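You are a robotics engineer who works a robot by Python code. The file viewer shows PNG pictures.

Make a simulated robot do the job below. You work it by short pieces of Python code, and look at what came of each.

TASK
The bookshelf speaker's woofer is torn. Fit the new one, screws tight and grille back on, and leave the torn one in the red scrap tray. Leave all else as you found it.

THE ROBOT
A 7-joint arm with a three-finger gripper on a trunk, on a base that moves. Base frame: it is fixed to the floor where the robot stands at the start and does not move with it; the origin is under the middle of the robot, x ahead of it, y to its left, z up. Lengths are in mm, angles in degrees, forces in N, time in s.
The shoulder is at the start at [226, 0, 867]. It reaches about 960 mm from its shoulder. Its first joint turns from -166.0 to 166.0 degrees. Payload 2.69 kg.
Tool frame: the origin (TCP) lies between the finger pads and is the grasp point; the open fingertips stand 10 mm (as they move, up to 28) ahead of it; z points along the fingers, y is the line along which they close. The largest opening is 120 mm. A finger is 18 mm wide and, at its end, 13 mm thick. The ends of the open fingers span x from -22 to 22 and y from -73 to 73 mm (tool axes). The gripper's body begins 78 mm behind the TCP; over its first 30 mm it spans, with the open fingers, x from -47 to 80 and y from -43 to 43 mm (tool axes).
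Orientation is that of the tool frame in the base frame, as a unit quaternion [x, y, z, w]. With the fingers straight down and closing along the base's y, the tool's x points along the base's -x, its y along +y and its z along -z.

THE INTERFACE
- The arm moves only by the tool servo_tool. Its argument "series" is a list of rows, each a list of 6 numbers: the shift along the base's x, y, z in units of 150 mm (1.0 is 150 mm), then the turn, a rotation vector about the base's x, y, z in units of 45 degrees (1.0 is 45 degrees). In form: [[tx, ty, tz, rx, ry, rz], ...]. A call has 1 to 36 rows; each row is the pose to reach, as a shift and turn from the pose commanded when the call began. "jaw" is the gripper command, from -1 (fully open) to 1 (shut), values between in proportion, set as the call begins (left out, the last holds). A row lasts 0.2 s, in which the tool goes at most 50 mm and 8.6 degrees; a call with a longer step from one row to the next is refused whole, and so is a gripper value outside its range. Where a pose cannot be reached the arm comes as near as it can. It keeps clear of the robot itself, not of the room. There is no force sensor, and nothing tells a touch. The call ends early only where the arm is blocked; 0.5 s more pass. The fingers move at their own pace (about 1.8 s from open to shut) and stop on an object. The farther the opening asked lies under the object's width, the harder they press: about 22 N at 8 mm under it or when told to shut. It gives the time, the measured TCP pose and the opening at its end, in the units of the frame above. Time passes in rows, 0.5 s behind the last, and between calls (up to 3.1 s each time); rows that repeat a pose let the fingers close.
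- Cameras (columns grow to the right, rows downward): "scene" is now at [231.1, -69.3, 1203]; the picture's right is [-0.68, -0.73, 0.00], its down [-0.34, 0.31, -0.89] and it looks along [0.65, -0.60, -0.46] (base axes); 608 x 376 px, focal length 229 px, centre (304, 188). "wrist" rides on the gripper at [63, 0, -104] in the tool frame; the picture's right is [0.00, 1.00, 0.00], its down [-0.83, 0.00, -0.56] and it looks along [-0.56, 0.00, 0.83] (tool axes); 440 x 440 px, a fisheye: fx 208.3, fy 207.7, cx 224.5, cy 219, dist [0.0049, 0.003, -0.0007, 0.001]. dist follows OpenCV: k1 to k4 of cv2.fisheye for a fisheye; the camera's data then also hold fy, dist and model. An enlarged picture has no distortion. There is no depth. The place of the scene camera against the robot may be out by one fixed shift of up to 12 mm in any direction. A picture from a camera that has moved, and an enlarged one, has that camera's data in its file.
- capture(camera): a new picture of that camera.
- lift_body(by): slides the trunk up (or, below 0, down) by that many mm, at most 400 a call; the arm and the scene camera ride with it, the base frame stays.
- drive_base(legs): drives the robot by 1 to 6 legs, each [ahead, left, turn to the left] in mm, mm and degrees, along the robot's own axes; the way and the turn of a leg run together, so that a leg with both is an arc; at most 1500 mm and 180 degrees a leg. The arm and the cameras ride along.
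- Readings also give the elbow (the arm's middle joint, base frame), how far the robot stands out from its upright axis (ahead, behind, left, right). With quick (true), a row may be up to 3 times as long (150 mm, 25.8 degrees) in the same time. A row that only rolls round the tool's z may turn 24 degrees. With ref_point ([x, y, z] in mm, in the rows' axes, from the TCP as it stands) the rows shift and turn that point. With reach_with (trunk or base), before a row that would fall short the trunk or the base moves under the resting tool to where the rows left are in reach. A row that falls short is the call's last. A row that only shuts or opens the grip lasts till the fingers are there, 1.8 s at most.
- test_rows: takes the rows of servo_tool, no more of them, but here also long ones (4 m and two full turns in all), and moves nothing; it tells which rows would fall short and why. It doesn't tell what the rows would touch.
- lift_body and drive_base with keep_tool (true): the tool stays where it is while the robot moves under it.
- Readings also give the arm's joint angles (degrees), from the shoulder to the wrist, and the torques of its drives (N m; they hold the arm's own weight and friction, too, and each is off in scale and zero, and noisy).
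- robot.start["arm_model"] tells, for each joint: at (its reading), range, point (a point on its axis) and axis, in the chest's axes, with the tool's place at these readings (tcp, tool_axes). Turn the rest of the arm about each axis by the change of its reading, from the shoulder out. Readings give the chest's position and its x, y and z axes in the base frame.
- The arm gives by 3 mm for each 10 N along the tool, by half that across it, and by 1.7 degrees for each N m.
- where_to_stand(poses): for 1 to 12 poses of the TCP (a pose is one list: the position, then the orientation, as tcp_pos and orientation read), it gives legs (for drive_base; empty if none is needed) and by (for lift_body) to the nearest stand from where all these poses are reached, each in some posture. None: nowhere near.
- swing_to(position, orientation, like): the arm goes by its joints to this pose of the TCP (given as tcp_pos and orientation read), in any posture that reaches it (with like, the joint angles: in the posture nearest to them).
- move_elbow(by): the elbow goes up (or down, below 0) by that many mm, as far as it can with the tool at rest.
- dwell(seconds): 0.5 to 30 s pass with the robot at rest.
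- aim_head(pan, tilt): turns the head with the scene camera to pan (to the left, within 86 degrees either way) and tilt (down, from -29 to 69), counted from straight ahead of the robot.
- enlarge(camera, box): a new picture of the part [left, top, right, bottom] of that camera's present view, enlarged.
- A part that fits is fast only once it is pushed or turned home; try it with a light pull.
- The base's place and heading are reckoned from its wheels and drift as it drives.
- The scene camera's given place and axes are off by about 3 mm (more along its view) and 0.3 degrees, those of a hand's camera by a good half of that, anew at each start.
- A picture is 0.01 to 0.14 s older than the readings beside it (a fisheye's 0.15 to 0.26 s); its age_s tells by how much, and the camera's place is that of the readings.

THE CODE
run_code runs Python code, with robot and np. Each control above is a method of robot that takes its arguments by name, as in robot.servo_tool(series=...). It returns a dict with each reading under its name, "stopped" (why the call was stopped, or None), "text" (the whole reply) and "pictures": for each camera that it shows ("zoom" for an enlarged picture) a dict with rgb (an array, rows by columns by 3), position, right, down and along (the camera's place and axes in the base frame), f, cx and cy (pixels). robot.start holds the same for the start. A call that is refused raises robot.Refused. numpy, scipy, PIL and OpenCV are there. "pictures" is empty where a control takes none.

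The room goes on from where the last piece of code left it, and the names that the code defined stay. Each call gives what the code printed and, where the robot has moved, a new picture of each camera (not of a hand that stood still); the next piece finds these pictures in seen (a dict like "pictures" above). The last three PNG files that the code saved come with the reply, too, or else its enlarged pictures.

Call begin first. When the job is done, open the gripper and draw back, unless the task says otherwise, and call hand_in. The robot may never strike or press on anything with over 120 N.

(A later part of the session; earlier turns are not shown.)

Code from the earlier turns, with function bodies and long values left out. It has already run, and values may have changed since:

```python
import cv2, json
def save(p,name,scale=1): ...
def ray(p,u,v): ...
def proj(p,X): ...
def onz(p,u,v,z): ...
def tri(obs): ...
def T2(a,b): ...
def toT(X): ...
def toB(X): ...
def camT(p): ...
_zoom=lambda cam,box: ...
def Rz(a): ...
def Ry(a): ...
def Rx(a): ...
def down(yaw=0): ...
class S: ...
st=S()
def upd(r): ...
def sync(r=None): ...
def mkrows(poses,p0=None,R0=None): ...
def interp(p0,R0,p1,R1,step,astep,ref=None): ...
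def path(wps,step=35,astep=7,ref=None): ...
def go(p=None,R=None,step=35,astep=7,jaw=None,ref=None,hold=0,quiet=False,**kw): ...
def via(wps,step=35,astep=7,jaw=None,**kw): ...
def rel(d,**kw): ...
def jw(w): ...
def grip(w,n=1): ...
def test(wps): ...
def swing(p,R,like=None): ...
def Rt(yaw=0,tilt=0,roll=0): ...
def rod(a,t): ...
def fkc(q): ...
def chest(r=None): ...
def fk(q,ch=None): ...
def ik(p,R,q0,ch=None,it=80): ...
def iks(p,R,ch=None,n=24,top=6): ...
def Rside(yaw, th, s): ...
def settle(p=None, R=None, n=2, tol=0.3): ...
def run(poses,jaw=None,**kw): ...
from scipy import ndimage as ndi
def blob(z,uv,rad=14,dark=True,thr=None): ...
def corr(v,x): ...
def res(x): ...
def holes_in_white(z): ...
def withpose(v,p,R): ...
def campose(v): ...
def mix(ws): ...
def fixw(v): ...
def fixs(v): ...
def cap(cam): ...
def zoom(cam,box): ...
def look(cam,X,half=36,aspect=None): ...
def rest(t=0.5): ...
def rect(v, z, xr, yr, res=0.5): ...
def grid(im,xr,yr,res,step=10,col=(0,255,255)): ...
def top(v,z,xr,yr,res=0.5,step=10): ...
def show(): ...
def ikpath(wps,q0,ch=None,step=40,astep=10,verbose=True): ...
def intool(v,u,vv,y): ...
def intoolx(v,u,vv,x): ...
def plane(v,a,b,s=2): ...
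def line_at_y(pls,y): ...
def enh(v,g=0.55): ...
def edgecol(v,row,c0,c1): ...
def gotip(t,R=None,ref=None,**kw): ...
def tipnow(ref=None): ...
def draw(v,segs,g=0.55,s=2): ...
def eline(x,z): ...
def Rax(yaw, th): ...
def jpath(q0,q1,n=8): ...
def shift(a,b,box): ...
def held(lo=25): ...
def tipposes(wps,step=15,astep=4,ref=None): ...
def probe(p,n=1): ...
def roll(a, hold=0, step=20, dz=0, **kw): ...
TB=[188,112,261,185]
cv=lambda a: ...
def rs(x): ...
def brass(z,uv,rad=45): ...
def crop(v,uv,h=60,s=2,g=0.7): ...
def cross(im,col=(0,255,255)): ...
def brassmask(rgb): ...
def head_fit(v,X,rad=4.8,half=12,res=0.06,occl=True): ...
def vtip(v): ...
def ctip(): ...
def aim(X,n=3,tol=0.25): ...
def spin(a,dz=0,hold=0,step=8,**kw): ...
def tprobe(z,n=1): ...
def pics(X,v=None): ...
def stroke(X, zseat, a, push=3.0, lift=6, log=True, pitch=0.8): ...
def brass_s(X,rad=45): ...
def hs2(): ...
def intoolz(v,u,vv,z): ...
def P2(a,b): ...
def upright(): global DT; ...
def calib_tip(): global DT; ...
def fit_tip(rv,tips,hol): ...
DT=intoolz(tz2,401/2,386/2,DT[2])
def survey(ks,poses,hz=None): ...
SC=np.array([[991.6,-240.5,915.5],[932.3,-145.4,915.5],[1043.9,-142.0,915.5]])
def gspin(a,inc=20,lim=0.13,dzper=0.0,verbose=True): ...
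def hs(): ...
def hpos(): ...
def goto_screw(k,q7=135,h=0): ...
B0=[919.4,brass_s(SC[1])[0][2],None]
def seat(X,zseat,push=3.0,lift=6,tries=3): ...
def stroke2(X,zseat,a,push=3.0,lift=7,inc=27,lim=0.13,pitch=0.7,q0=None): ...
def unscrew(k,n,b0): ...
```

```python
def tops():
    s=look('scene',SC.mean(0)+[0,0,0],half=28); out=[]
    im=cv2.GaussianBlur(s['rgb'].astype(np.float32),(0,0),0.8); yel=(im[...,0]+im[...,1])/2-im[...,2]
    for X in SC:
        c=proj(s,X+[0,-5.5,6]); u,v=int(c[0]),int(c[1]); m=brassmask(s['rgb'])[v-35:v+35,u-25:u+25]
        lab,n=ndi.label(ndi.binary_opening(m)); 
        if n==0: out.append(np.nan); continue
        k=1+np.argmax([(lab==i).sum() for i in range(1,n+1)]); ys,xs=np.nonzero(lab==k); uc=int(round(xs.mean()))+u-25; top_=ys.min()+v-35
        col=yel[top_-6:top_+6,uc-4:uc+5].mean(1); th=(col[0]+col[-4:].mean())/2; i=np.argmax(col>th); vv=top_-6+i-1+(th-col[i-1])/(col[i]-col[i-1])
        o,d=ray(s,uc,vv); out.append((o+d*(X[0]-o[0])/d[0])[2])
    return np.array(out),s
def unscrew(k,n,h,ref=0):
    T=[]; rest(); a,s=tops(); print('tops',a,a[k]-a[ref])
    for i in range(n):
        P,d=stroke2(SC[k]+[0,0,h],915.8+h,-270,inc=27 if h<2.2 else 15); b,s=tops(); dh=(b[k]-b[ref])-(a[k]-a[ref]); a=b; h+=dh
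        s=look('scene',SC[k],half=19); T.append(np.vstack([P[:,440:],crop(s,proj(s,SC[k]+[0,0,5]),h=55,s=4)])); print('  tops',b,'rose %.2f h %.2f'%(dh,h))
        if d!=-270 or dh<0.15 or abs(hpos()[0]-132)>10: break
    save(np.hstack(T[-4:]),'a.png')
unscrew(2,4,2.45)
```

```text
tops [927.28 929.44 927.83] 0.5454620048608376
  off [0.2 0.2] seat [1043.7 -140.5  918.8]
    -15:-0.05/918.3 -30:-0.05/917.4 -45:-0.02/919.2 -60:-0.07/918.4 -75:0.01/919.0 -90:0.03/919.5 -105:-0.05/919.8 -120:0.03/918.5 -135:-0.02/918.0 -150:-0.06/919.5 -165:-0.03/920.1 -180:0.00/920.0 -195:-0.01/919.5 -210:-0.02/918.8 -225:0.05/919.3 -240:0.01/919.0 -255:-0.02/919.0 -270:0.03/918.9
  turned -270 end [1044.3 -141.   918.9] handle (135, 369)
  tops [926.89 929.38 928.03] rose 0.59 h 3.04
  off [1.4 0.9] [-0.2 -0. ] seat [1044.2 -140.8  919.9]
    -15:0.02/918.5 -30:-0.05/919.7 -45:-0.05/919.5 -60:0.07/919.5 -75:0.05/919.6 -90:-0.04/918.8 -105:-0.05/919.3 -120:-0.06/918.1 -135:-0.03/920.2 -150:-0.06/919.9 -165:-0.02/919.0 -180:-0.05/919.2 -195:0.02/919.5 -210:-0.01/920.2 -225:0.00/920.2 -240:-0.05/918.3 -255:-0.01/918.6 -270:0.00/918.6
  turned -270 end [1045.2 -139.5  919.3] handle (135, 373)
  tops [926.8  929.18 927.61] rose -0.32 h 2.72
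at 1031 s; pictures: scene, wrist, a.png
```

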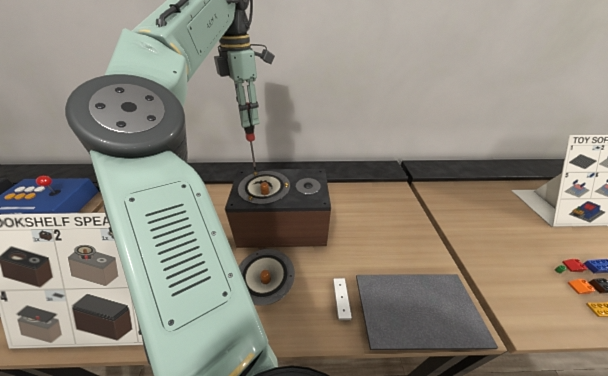

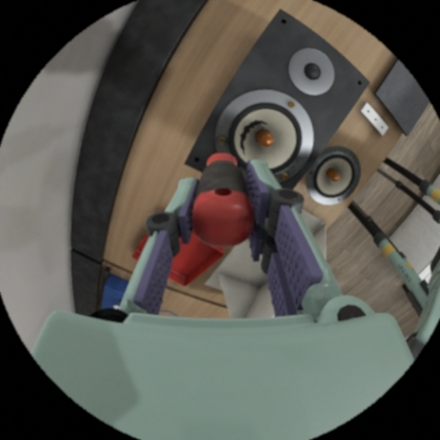

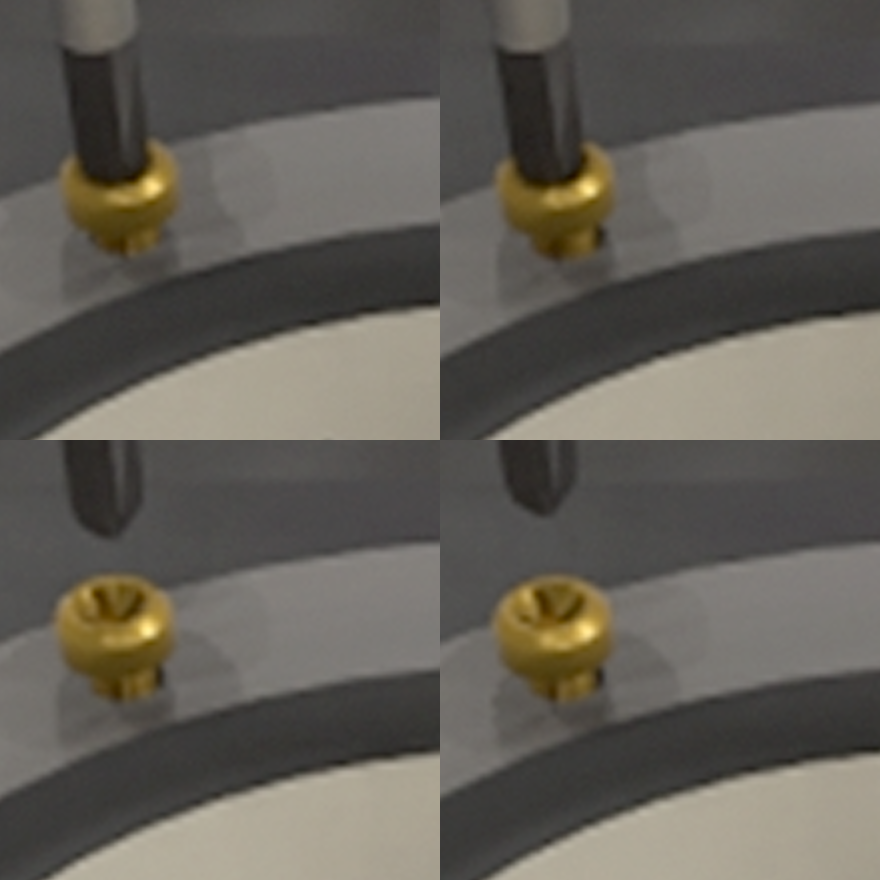

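```python
v=goto_screw(1,h=3); unscrew(1,2,3.0)
gotip(ctip()+[0,0,14],ref=DT,step=4); rest()
save(look('scene',SC.mean(0),half=28),'b.png',2)
```

```text
t 1039.4 p [ 933.4 -150.8 1112.9] err [ 0.4 -2.3  3.6] rerr [-0.1 -0.1  0.1] w 32.1 q [ -61.  114.   67.   81. -112. -115.  131.] elb [ 637.  -16. 1185.] 
   aim off [-0.43  1.5 ] tip [ 932.6 -147.3  930.6] cmd [ 932.3 -145.4  927. ] r 4.31
   aim off [-0.14 -0.52] tip [ 932.6 -144.9  928.3] cmd [ 931.9 -143.9  927. ] r 4.25
tops [925.22 929.27 927.91] 4.058053457166807
  off [-0.1 -0.6] seat [ 932.5 -145.   919.4]
    -15:-0.02/919.5 -30:-0.04/919.0 -45:0.00/919.6 -60:-0.05/920.1 -75:-0.03/920.1 -90:-0.04/918.9 -105:-0.02/919.5 -120:-0.01/919.5 -135:-0.04/920.5 -150:0.03/920.3 -165:0.03/919.6 -180:0.03/919.6 -195:-0.02/919.2 -210:0.04/918.6 -225:-0.02/918.8 -240:-0.03/919.0 -255:-0.03/919.0 -270:0.03/918.6
  turned -270 end [ 932.1 -145.4  919.2] handle (135, 341)
  tops [926.95 929.31 928.08] rose -1.70 h 1.30
t 1066.4 p [ 929.6 -145.8 1125.8] err [ 0.9 -1.4  2.7] rerr [-0.1  0.   0.1] w 32.1 q [ -63.  120.   72.   80. -118. -111. -132.] elb [ 619.  -25. 1217.]
at 1067 s; pictures: scene, wrist, a.png, b.png
```

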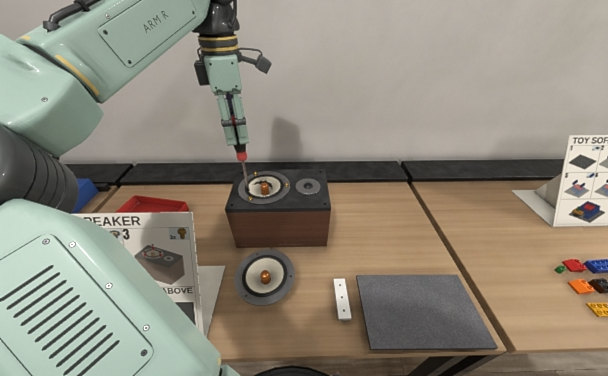

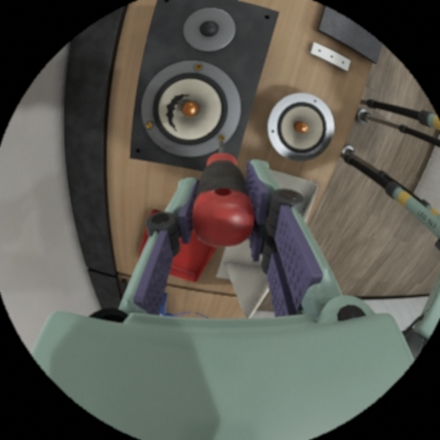

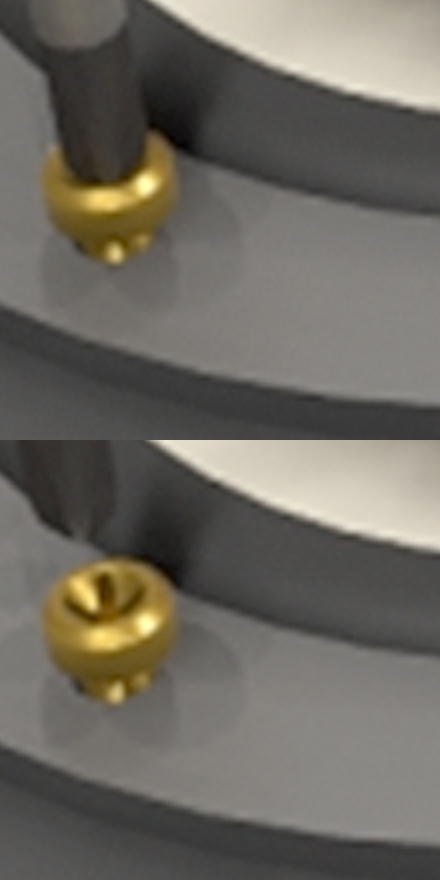

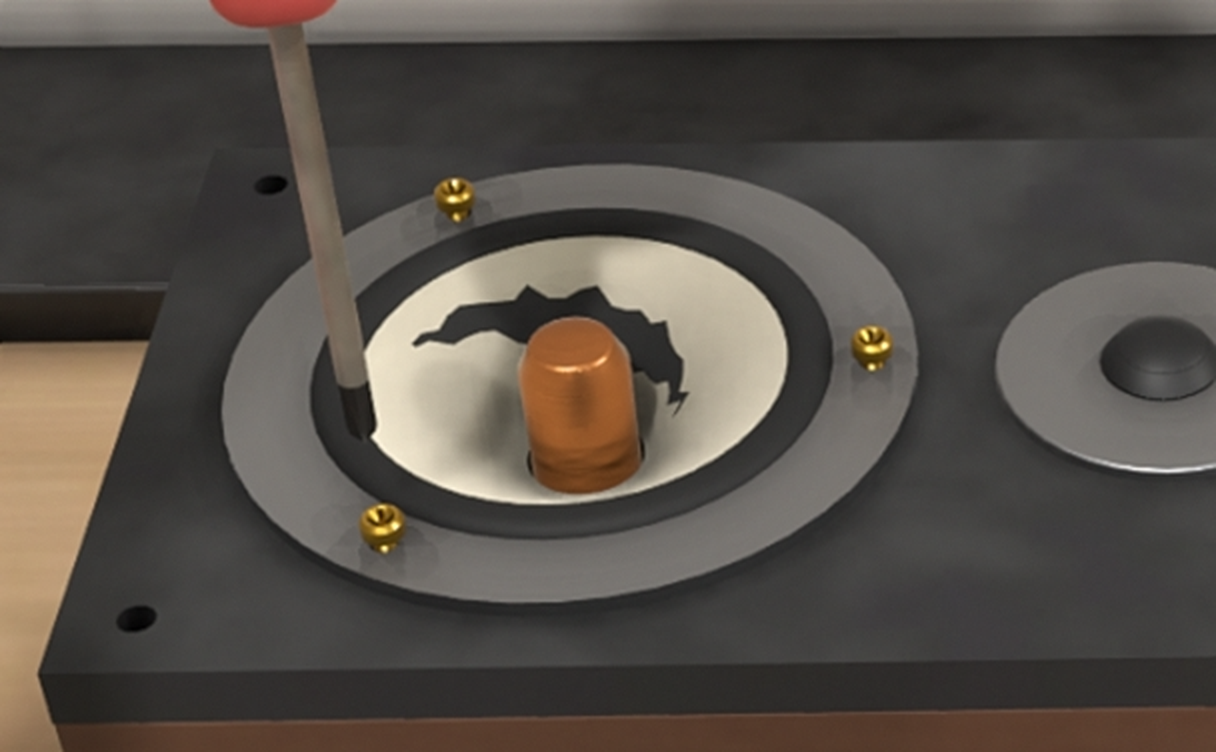

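```python
def flatten():
    t=ctip(); gotip([t[0],t[1],942],ref=DT,step=5,quiet=True); roll(40-st.q[6])
    gotip([860,-345,942],ref=DT,step=12,quiet=True); held()
    gotip([830,-345,775],ref=DT,step=15,quiet=True); held()
    gotip([830,-345,775],down(180),ref=DT,astep=7,hold=1); held()
    r=robot.drive_base(legs=[[-270,0,0]],keep_tool=True); sync(r); held()
    ps=tipposes([([720,-335,775],Rax(0,65))],step=10,astep=3); run(ps+[ps[-1]]); show(); held()
    r=robot.drive_base(legs=[[-220,0,0]],keep_tool=True); sync(r); show(); held(); print(chest()[0])
    ps=tipposes([([760,-335,775],Rax(0,40)),([795,-335,775],Rax(2,15)@Rz(-15))],step=10,astep=3); run(ps+[ps[-1]]); show(); held()
flatten(); rest(); rest(); e=cap('wrist'); p3=look('wrist',[640,-335,741],half=110)
save(top(e,740,(560,860),(-480,-200),0.4,20),'a.png')
```

```text
t 1080.8 p [ 831.6 -349.9  958.2] err [ 1.9 -1.8  0.9] rerr [0.1 0.1 0.1] w 32.1 q [ -53.  103.   70.  121. -112. -100.  108.] elb [ 689.  -25. 1118.] 
t 1091.5 p [ 641.8 -337.7  940.1] err [-0.9  0.5 -0. ] rerr [-0.   0.1 -0. ] w 32.1 q [-58. 102.  74. 127. -86. -87. 108.] elb [ 402.   -9. 1110.] 
t 1096.5 p [ 649.2 -337.2  939.1] err [0. 0. 0.] rerr [0. 0. 0.] w 32.1 q [-36. 100.  82.  81. -80. -82. 134.] elb [ 280. -105. 1091.] 
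[-127.88 -287.21 1026.4 ]
t 1100.9 p [ 617.1 -344.1  824.1] err [-2.2  0.2  1.4] rerr [ 0.1  0.2 -0.1] w 32.1 q [-51.  72. 101. 115.   5. -68.  79.] elb [212. -40. 913.]
at 1102 s; pictures: scene, wrist, a.png
```

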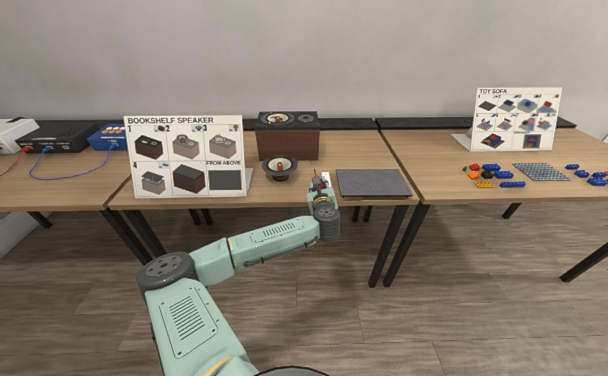

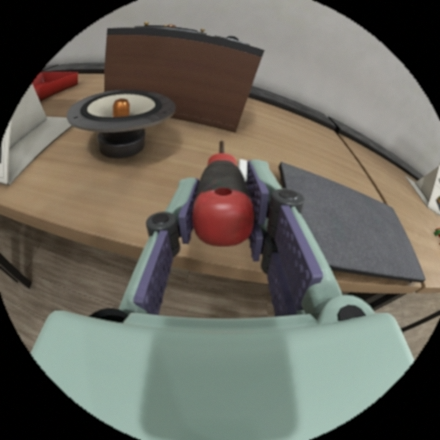

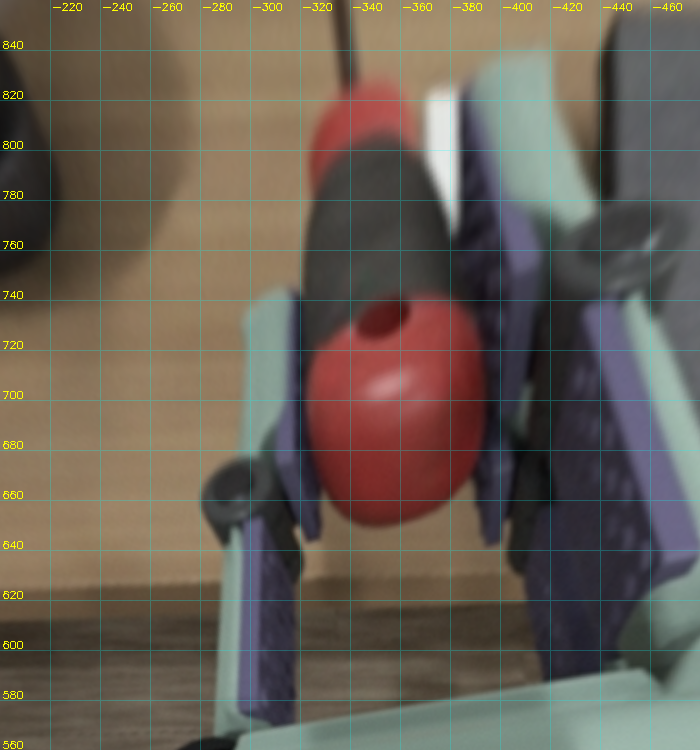

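```python
RA=Rax(1.5,2.7)@Rz(-15)
go([614,-335,775],RA,step=8,astep=2,hold=1); held()
for z in (763,760,758,756.5,755,753.5):
    v=probe([614,-335,z])
    if st.tau[2]>-8.3 and v['tp'][2]-z>1.2: break
a=zoom('wrist',[160,110,290,270]); save(a,'a.png',2); save(look('scene',[680,-337,755],half=30),'b.png',2)
```

```text
t 1103.6 p [ 613.4 -334.4  775.8] err [-0.6  0.6  0.8] rerr [-0.2 -0.1  0.2] w 32.1 q [-55.  63. 110. 109.  33. -63.  67.] elb [181. -44. 858.] 
[ 614 -335  763] [-0.7 -0.6 -0.2] [15.71 -9.48  5.33  1.73 -0.28] 32.1
[ 614 -335  760] [-1.8  0.9  0.4] [15.77 -9.6   5.14  1.72 -0.28] 32.1
[ 614 -335  758] [-0.7  0.6 -0. ] [15.89 -9.44  5.34  1.67 -0.3 ] 32.1
[ 614.  -335.   756.5] [-0.7  0.8  1.7] [13.9  -7.62  4.32  0.94 -0.16] 32.1
at 1108 s; pictures: scene, wrist, a.png, b.png
```

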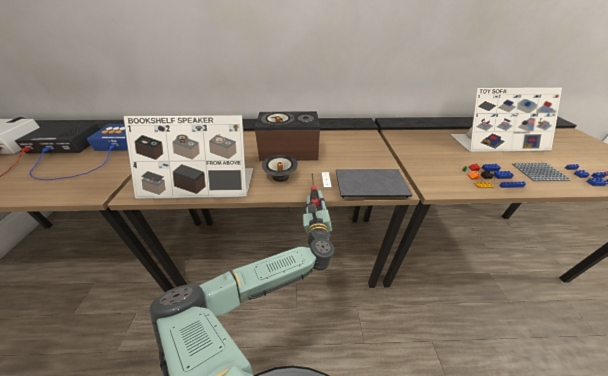

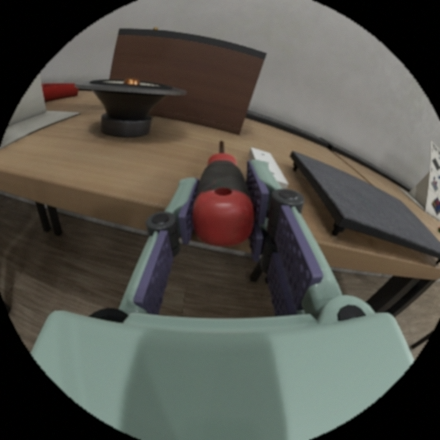

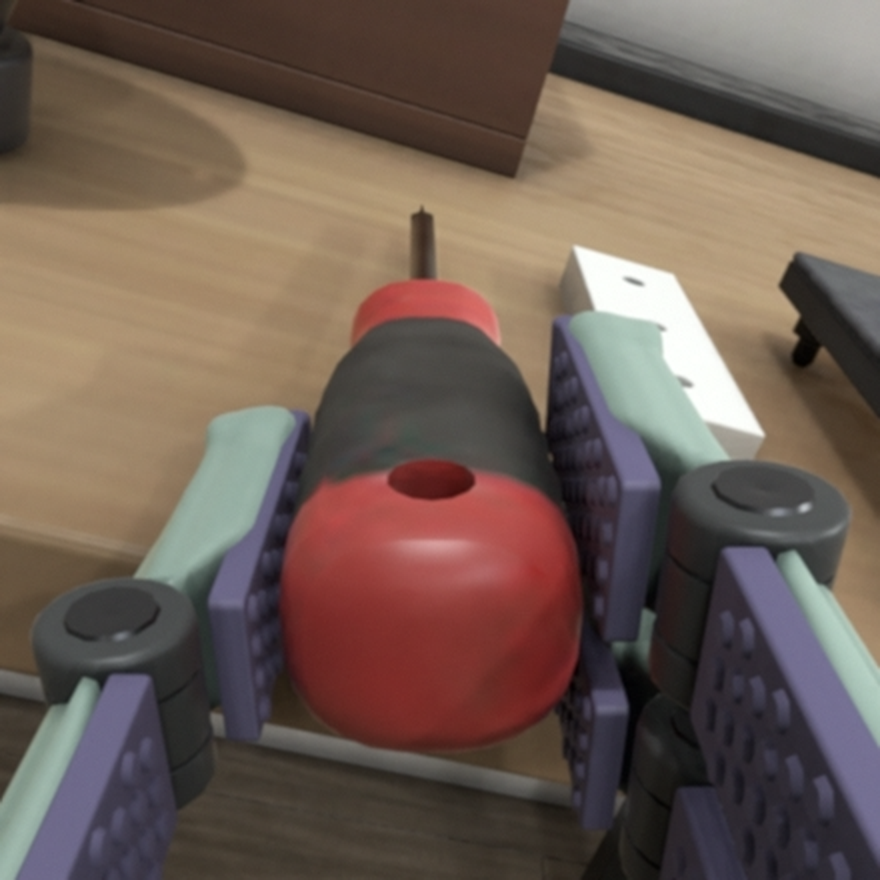

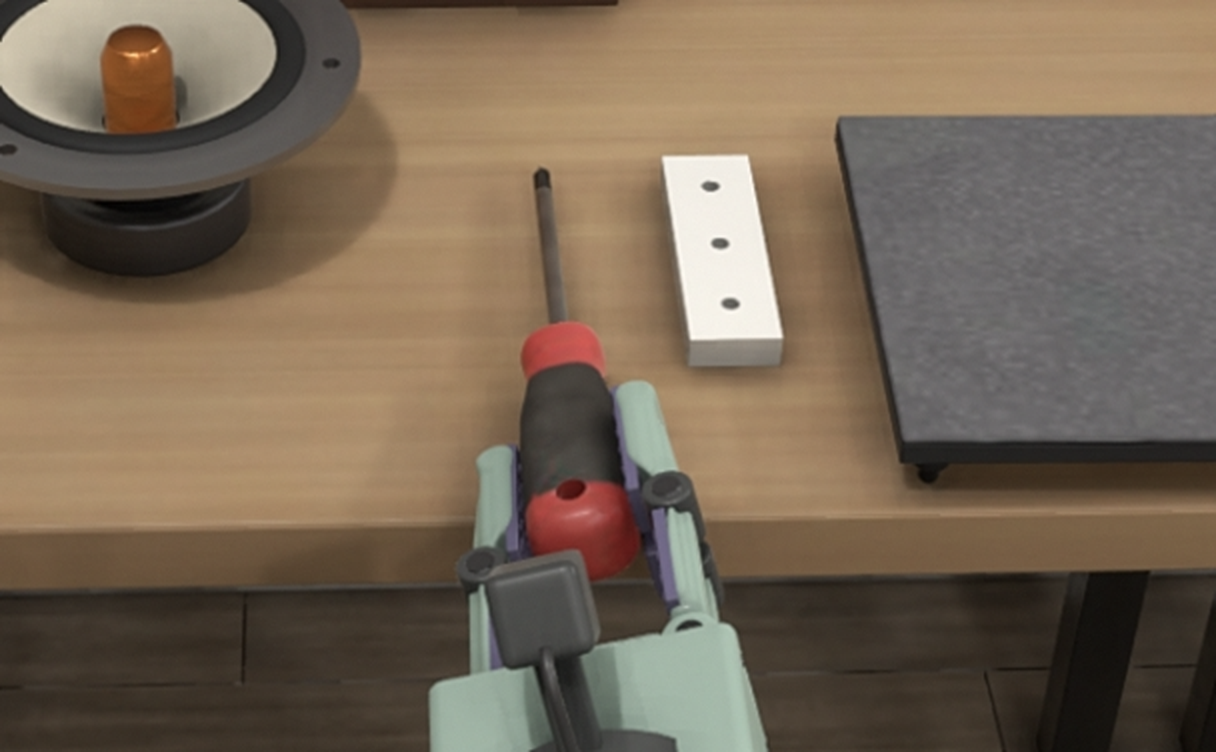

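```python
go([614,-335,758],step=2,hold=1,quiet=True); grip(37,3); rest(1); hC=zoom('wrist',[160,110,290,270])
rel([0,0,2],step=2,quiet=True); grip(46,3); rest(1); hD=zoom('wrist',[160,110,290,270])
save(np.hstack([enh(hC,.8),enh(hD,.8)]),'a.png',2)
rel([-25,0,2],step=5); rel([-50,0,15],step=10); go([530,-338,850],step=15)
```

```text
t 1110.0 p [ 613.9 -335.8  757.9] err [-0.1 -0.8 -0.1] rerr [-0.2 -0.1  0.3] w 37.0 q [-54.  62. 111. 107.  36. -62.  66.] elb [181. -49. 849.] 
t 1112.5 p [ 612.2 -335.3  759.9] err [-1.8 -0.3 -0.1] rerr [-0.1 -0.2  0.2] w 46.5 q [-55.  62. 111. 107.  35. -62.  66.] elb [178. -48. 851.] 
t 1115.0 p [ 589.6 -335.5  761.8] err [ 0.6 -0.5 -0.2] rerr [-0.2 -0.1  0.1] w 46.5 q [-57.  62. 113. 112.  36. -64.  67.] elb [165. -39. 847.] 
t 1116.7 p [ 537.4 -335.6  777.8] err [-1.6 -0.6  0.8] rerr [-0.2 -0.1  0.1] w 46.5 q [-63.  62. 117. 122.  37. -69.  70.] elb [143. -22. 847.] 
t 1118.1 p [ 528.8 -337.3  849.4] err [-1.2  0.7 -0.6] rerr [-0.2 -0.1  0.1] w 46.5 q [-62.  67. 110. 130.  28. -74.  76.] elb [150. -11. 874.]
at 1118 s; pictures: scene, wrist, a.png
```

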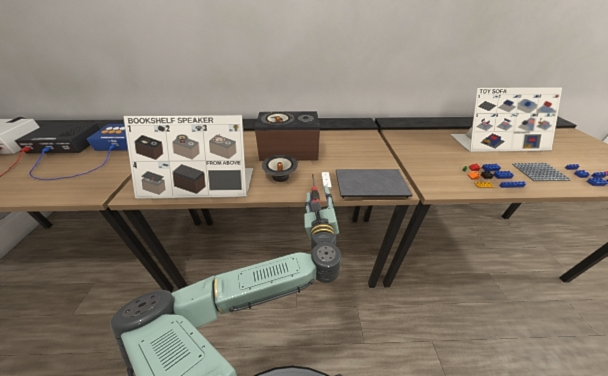

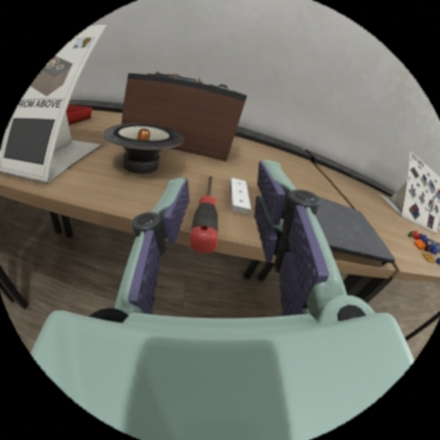

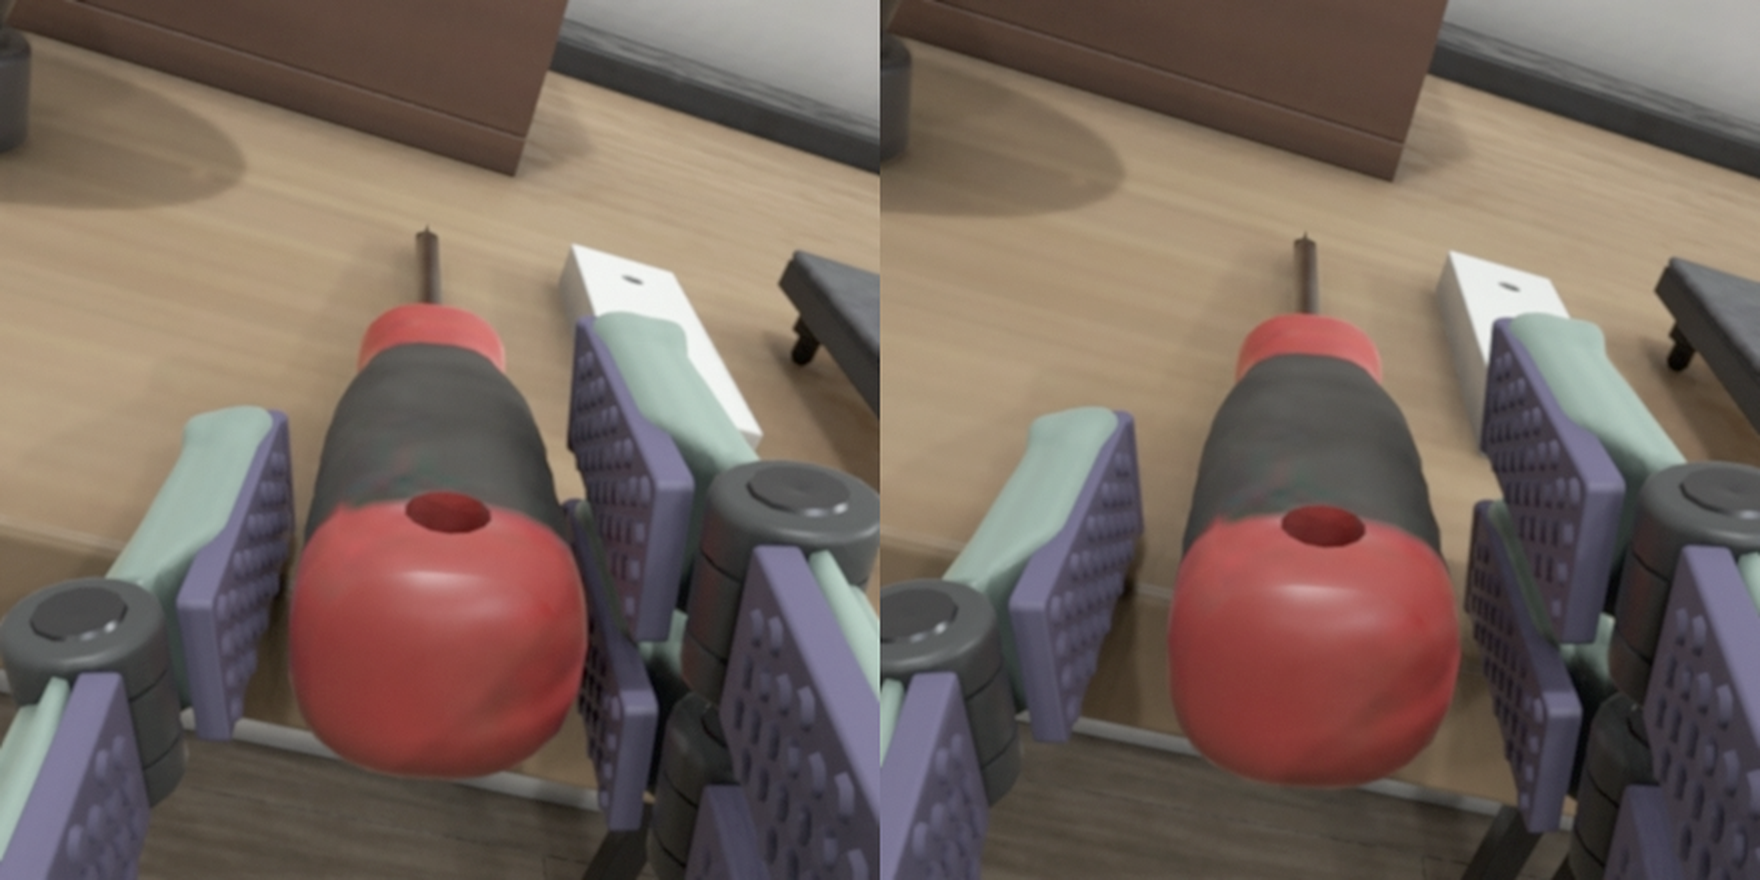

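```python
via([([560,-340,950],Rax(0,40)),([600,-345,1000],Rax(0,80))],step=25,astep=5,jaw=jw(22))
r=robot.drive_base(legs=[[240,0,0]]); sync(r); show()
go([800,-345,1020],down(180)); 
r=robot.drive_base(legs=[[250,0,0]],keep_tool=True); sync(r); show(); print(chest()[0])
go([990,-240,1010],down(180),hold=2); rest()
save(look('wrist',SC.mean(0),half=110),'a.png',2)
```

```text
t 1121.9 p [ 597.7 -347.5 1001.3] err [-2.3 -2.5  1.3] rerr [-0.   0.4  0.1] w 22.6 q [ -31.  102.   74.   72.  -90. -102.  138.] elb [ 292. -138. 1115.] 
t 1123.9 p [ 831.2 -344.4  999.4] err [0. 0. 0.] rerr [0. 0. 0.] w 22.6 q [ -31.  102.   74.   72.  -90. -102.  138.] elb [ 522. -133. 1113.] 
t 1125.0 p [ 799.9 -343.7 1021. ] err [-0.1  1.3  1. ] rerr [ 0.1  0.1 -0.3] w 22.6 q [ -29.  106.   76.   67. -100. -109.  139.] elb [ 520. -146. 1133.] 
t 1130.7 p [ 797.7 -343.6 1020.6] err [0. 0. 0.] rerr [0. 0. 0.] w 22.6 q [ -53.  104.   60.  121. -119. -107.  105.] elb [ 683.  -27. 1133.] 
[ 354.13 -285.03 1026.1 ]
t 1132.7 p [ 991.4 -239.  1011.6] err [1.4 1.  1.6] rerr [-0.   0.2 -0.2] w 22.6 q [ -48.  107.   76.   84. -106. -106.  141.] elb [ 700.  -49. 1140.]
at 1133 s; pictures: scene, wrist, a.png
```

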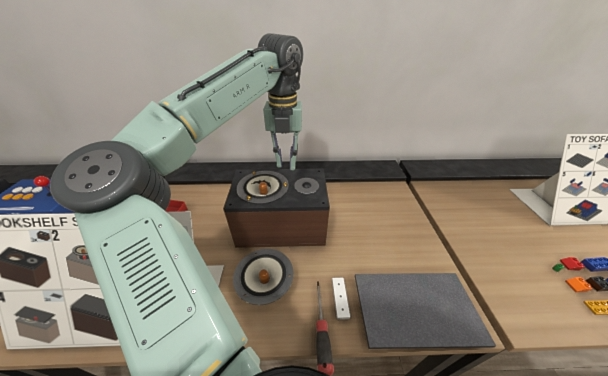

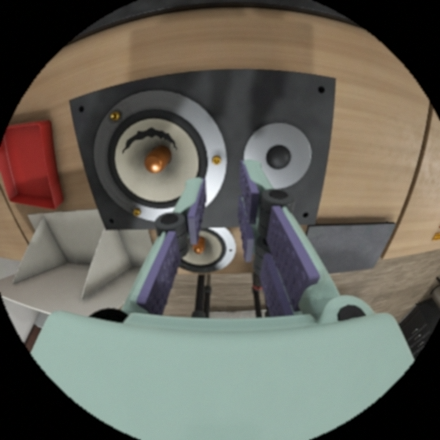

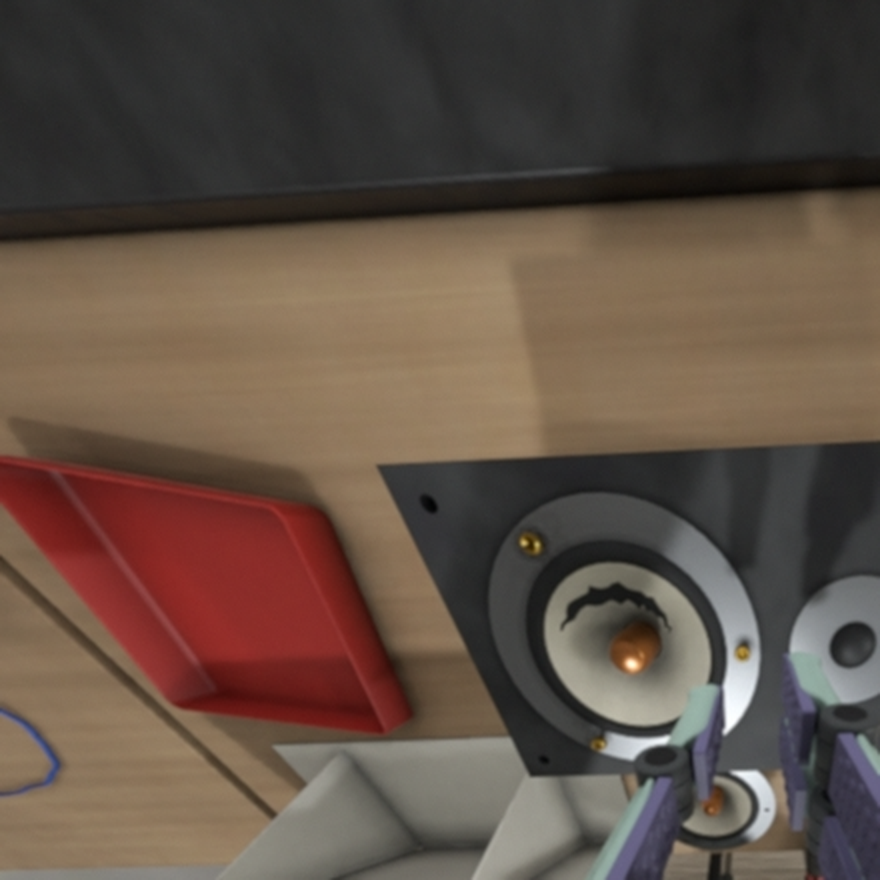

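```python
go([935,-300,955],down(180),jaw=jw(9),step=15,hold=2); rest(); print(st.tau[1:6])
for z in (944,942,940,938,936,934,932):
    v=probe([935,-300,z])
    if v['tp'][2]-z>2.6: break
a=zoom('wrist',[184,140,264,220]); b=look('scene',[935,-305,920],half=19)
save(enh(a,.6),'a.png',2); save(enh(b,.6),'b.png',2)
rel([0,0,15],step=5)
```

```text
t 1135.0 p [ 937.1 -300.4  954.8] err [ 2.1 -0.4 -0.2] rerr [-0. -0. -0.] w 8.7 q [ -50.  104.   77.  101. -106. -100.  126.] elb [ 700.  -36. 1118.] 
[17.87 -9.26 -2.09 -0.03  0.03]
[ 935 -300  944] [ 2.  -0.4 -0.9] [17.98 -9.17 -2.   -0.02  0.05] 8.7
[ 935 -300  942] [ 0.6  0.  -0.4] [18.   -9.19 -1.96 -0.04  0.  ] 8.7
[ 935 -300  940] [ 1.1  0.2 -1.4] [18.03 -9.26 -1.92 -0.01  0.02] 8.7
[ 935 -300  938] [ 0.4  0.6 -1. ] [17.5  -8.63 -2.04  0.14  0.14] 8.7
[ 935 -300  936] [0.4 0.6 0.9] [15.87 -6.75 -1.15 -0.1   0.07] 8.7
[ 935 -300  934] [0.3 0.6 2.9] [14.46 -5.14 -0.65 -0.15  0.09] 8.7
t 1143.2 p [ 935.3 -300.   947.5] err [ 0.3 -0.  -1.5] rerr [ 0.1  0.1 -0. ] w 8.7 q [ -50.  103.   77.  102. -106. -100.  126.] elb [ 700.  -33. 1112.]
at 1143 s; pictures: scene, wrist, a.png, b.png
```

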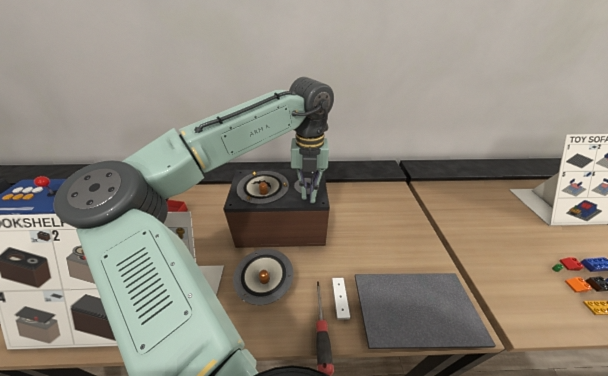

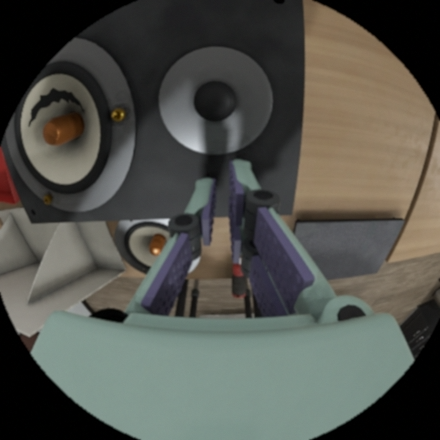

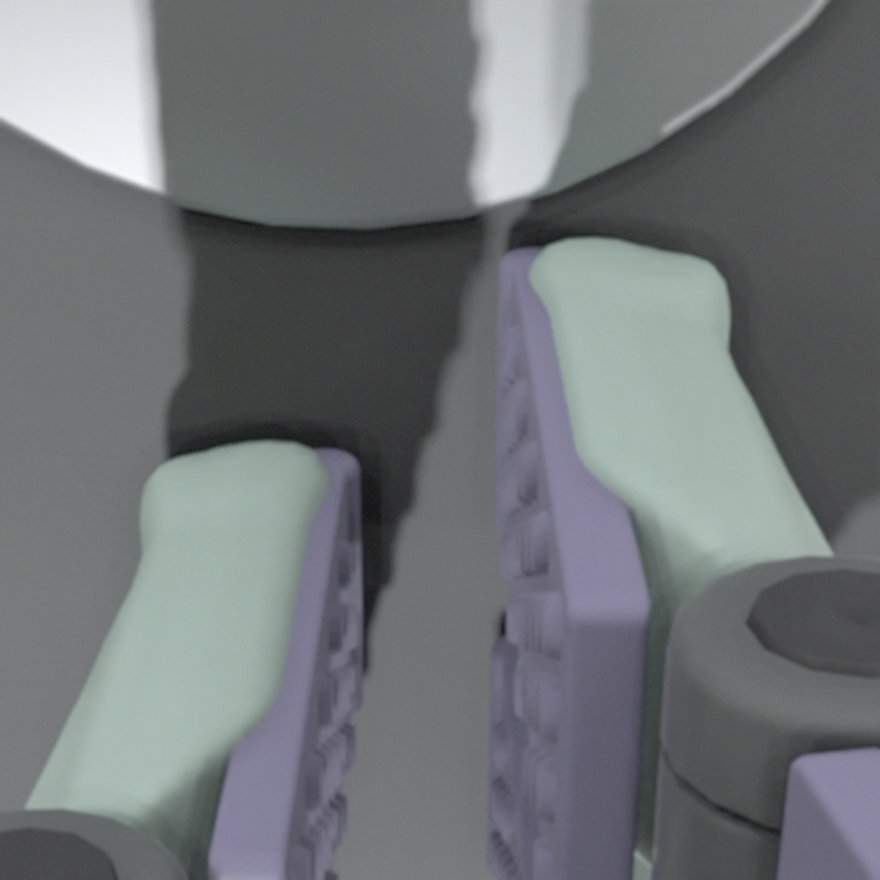

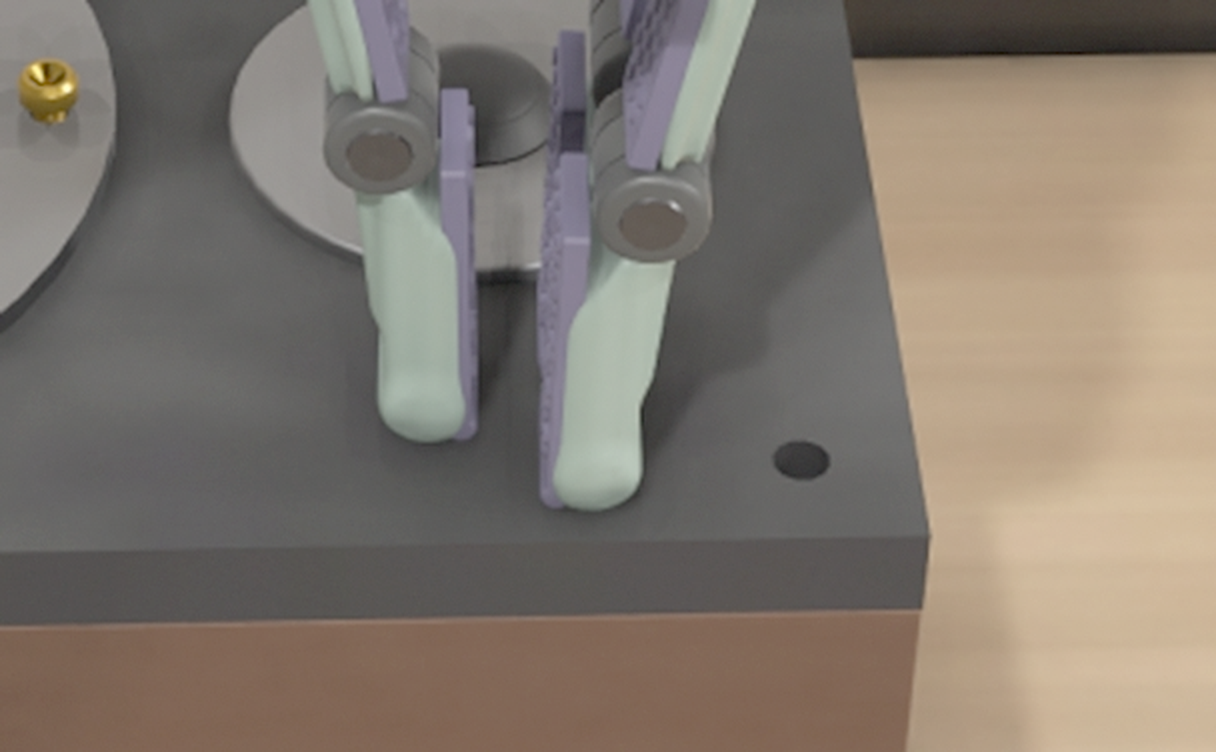

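```python
for uv in [(358,455),(364,700),(500,255),(500,572),(492,645)]: print(intoolz(a,uv[0]/2,uv[1]/2,26.5))
obsS={k:[] for k in range(3)}
for p,yaw in [([960,-215,985],180),([1000,-200,985],270),([990,-170,985],360),([950,-190,985],300)]:
    go(p,down(yaw%360),jaw=jw(50),hold=1,quiet=True) if yaw!=300 else go(p,down(300),hold=1,quiet=True)
    rest()
    for k in range(3):
        X=SC[k]+[0,0,3]; z=look('wrist',X); uv=proj(z,X); b=brass(z,uv,70)
        if b is not None and b[1]>18: obsS[k].append((z,*b[0]))
for k in range(3): print(k,tri(obsS[k]),[round(o[0]['f']) for o in obsS[k]])
save(np.vstack([np.hstack([cross(crop(o[0],o[1:],h=70,s=2)) for o in obsS[k]]+[np.zeros((280,280,3),np.uint8)]*(4-len(obsS[k]))) for k in range(3)]),'a.png')
```

```text
[ 7.18 -4.29 26.5 ]
[-10.81  -4.18  26.5 ]
[20.22  4.61 26.5 ]
[-1.06  5.02 26.5 ]
[-6.51  4.58 26.5 ]
0 (array([ 992.  , -232.58,  919.6 ]), array([0.48, 0.24, 0.38, 0.15])) [1001, 1233, 979, 1235]
1 (array([ 932.71, -138.46,  919.84]), array([0.25, 0.38, 0.57, 0.3 ])) [1067, 739, 817, 942]
2 (array([1043.56, -133.79,  920.95]), array([0.44, 0.79, 0.54])) [548, 791, 871]
at 1155 s; pictures: scene, wrist, a.png
```

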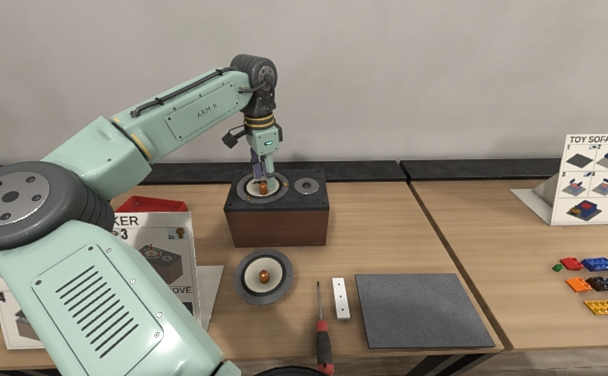

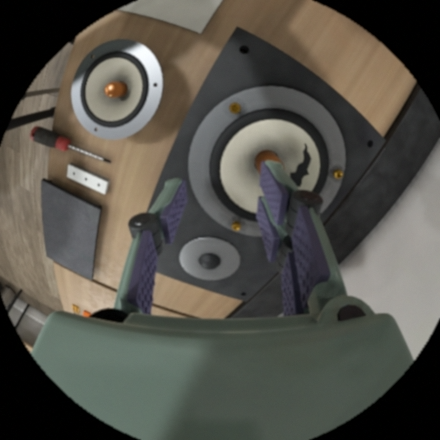

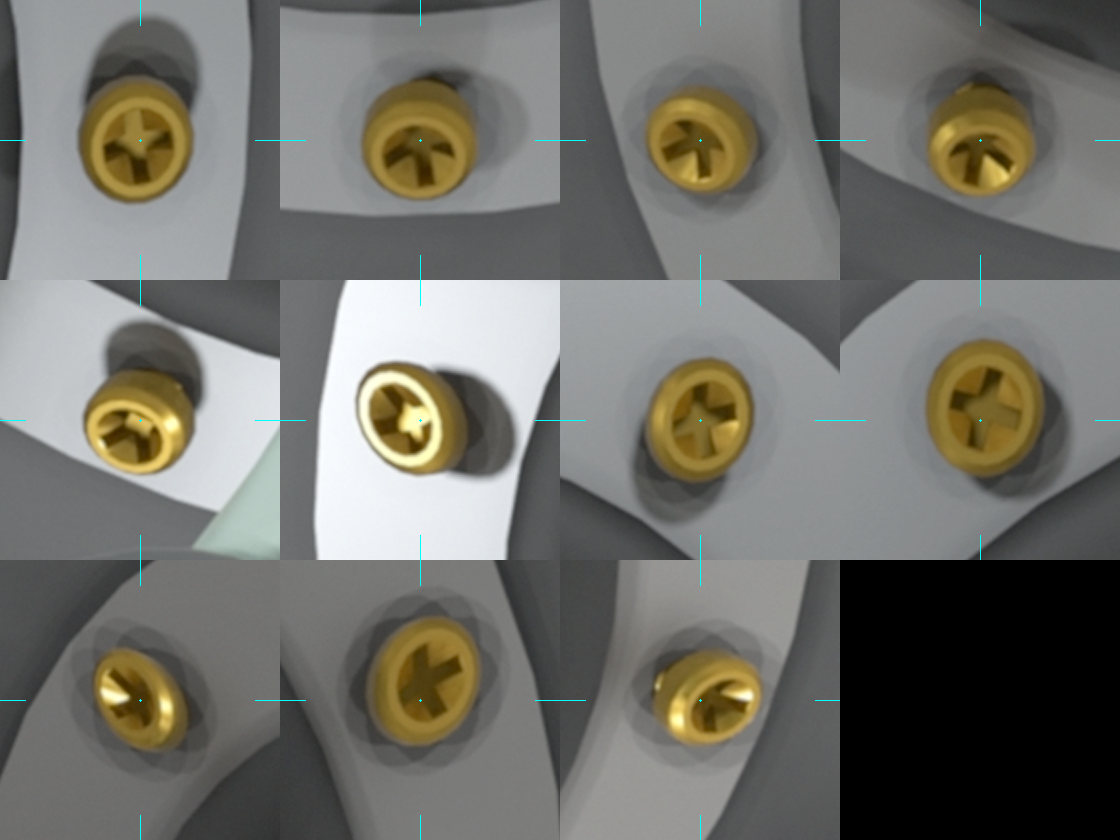

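```python
SC=np.array([tri(obsS[k])[0] for k in range(3)]); SC[:,2]=919.8
go([900,-230,1000],down(270),quiet=True); 
nv=[]
for p,yaw in [([790,-260,930],270),([790,-230,920],200),([800,-215,930],360)]:
    go(p,down(yaw%360),hold=1); rest(); nv.append(look('wrist',[778,-200,805],half=95))
save(np.hstack([top(v,807,(690,870),(-295,-115),0.3,20) for v in nv]),'a.png')
```

```text
t 1157.8 p [ 787.8 -262.2  929.8] err [-2.2 -2.2 -0.2] rerr [0.3 0.1 0.1] w 49.8 q [ -72.  103.   71.  131. -112.  -96.   28.] elb [ 595.   39. 1114.] 
t 1160.7 p [ 791.6 -229.6  919.8] err [ 1.6  0.4 -0.2] rerr [ 0.1  0.  -0.2] w 49.8 q [ -75.   98.   71.  130. -109. -100.  102.] elb [ 578.   51. 1086.] 
t 1166.2 p [ 801.4 -214.4  929.7] err [ 1.4  0.6 -0.3] rerr [-0.1  0.1  0.1] w 49.8 q [ -79.  108.   74.  128. -114.  -91.  -51.] elb [ 550.   42. 1150.]
at 1167 s; pictures: scene, wrist, a.png
```

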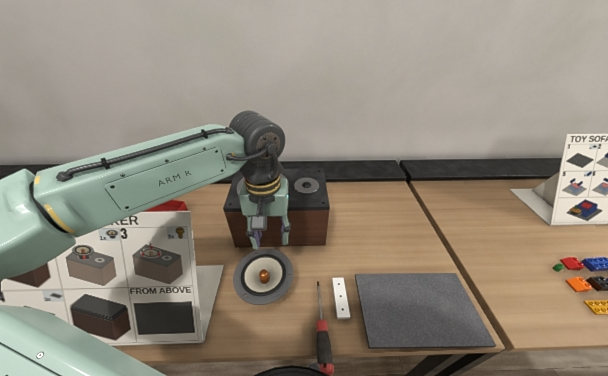

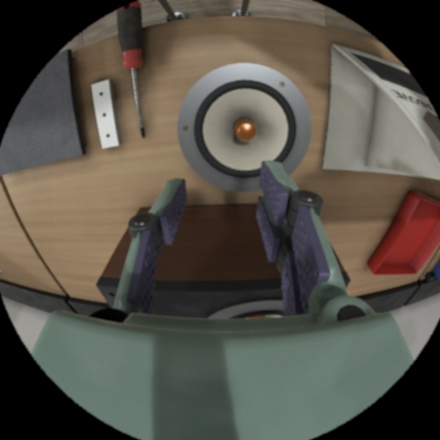

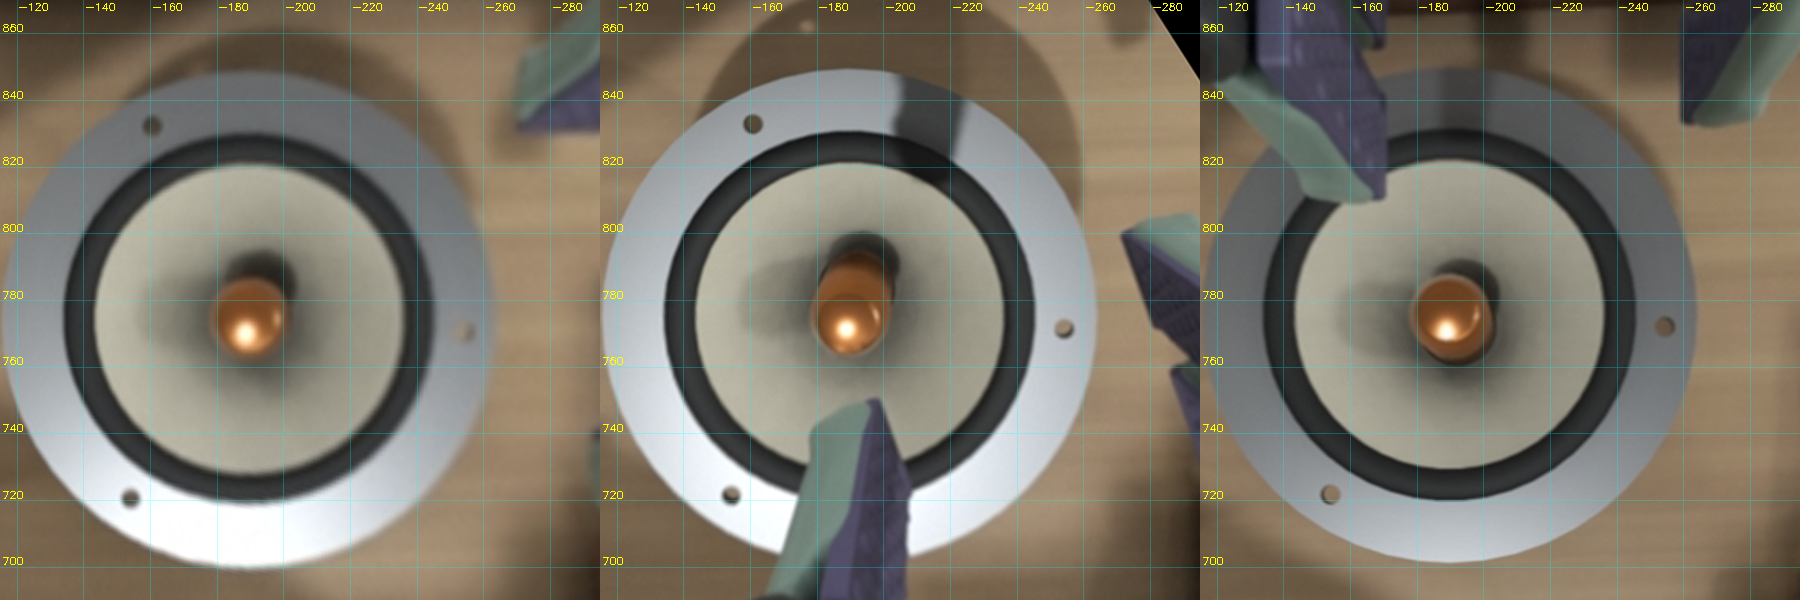

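```python
NH=np.array([[771.5,-254.2,807],[721.5,-154.2,807],[832.8,-160.8,807]])
def Ra(al): return down(al-180)
G=np.array([5.2,0.2,23.0]); GB=[184,150,264,230]
def galign(X,n=4,tol=0.4,G_=None):
    G_=G if G_ is None else G_
    for i in range(n+1):
        rest(); v=zoom('wrist',GB); v2={k:x for k,x in v.items() if k!='tp'}; c,im=head_fit(v2,X,rad=4.6); g=v['tp']+v['tR']@G_; e=(c-g)[:2]
        print('   off',e.round(2),'in tool',(v['tR'].T@(c-v['tp'])).round(2),'r %.2f'%st.rad)
        if np.linalg.norm(e)<tol or i==n: break
        rel(np.r_[0.8*e,0],step=3,hold=1,quiet=True)
    return v,im
go([900,-230,1000],down(300),quiet=True,jaw=jw(16))
gotip(SC[0]+[0,0,25],Ra(67.3),ref=G,step=20,hold=1); gotip(SC[0]+[0,0,9],ref=G,step=4,hold=1)
v,im=galign(SC[0]); save(np.hstack([enh(v,.7),cv2.resize(im,(440,440))]),'a.png',2)
```

```text
t 1171.1 p [ 991.2 -235.3  967.7] err [ 1.4  2.  -0.1] rerr [-0.1  0.4 -0.1] w 15.6 q [ -50.  104.   79.   88. -104. -102.   73.] elb [ 700.  -38. 1121.] 
t 1172.2 p [ 989.2 -236.2  951.4] err [-0.6  1.1 -0.4] rerr [-0.   0.2  0.1] w 15.6 q [ -51.  103.   79.   89. -103. -101.   72.] elb [ 697.  -33. 1114.] 
   off [-0.2  -3.04] in tool [ 2.33  1.21 31.49] r 4.53
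   off [-0.03 -0.65] in tool [ 4.6   0.45 30.6 ] r 4.49
   off [-0.07 -0.71] in tool [ 4.54  0.44 30.6 ] r 4.50
   off [-0.04  0.87] in tool [ 6.   -0.15 30.33] r 4.49
   off [-0.09  0.41] in tool [ 5.56 -0.02 30.68] r 4.52
at 1177 s; pictures: scene, wrist, a.png
```

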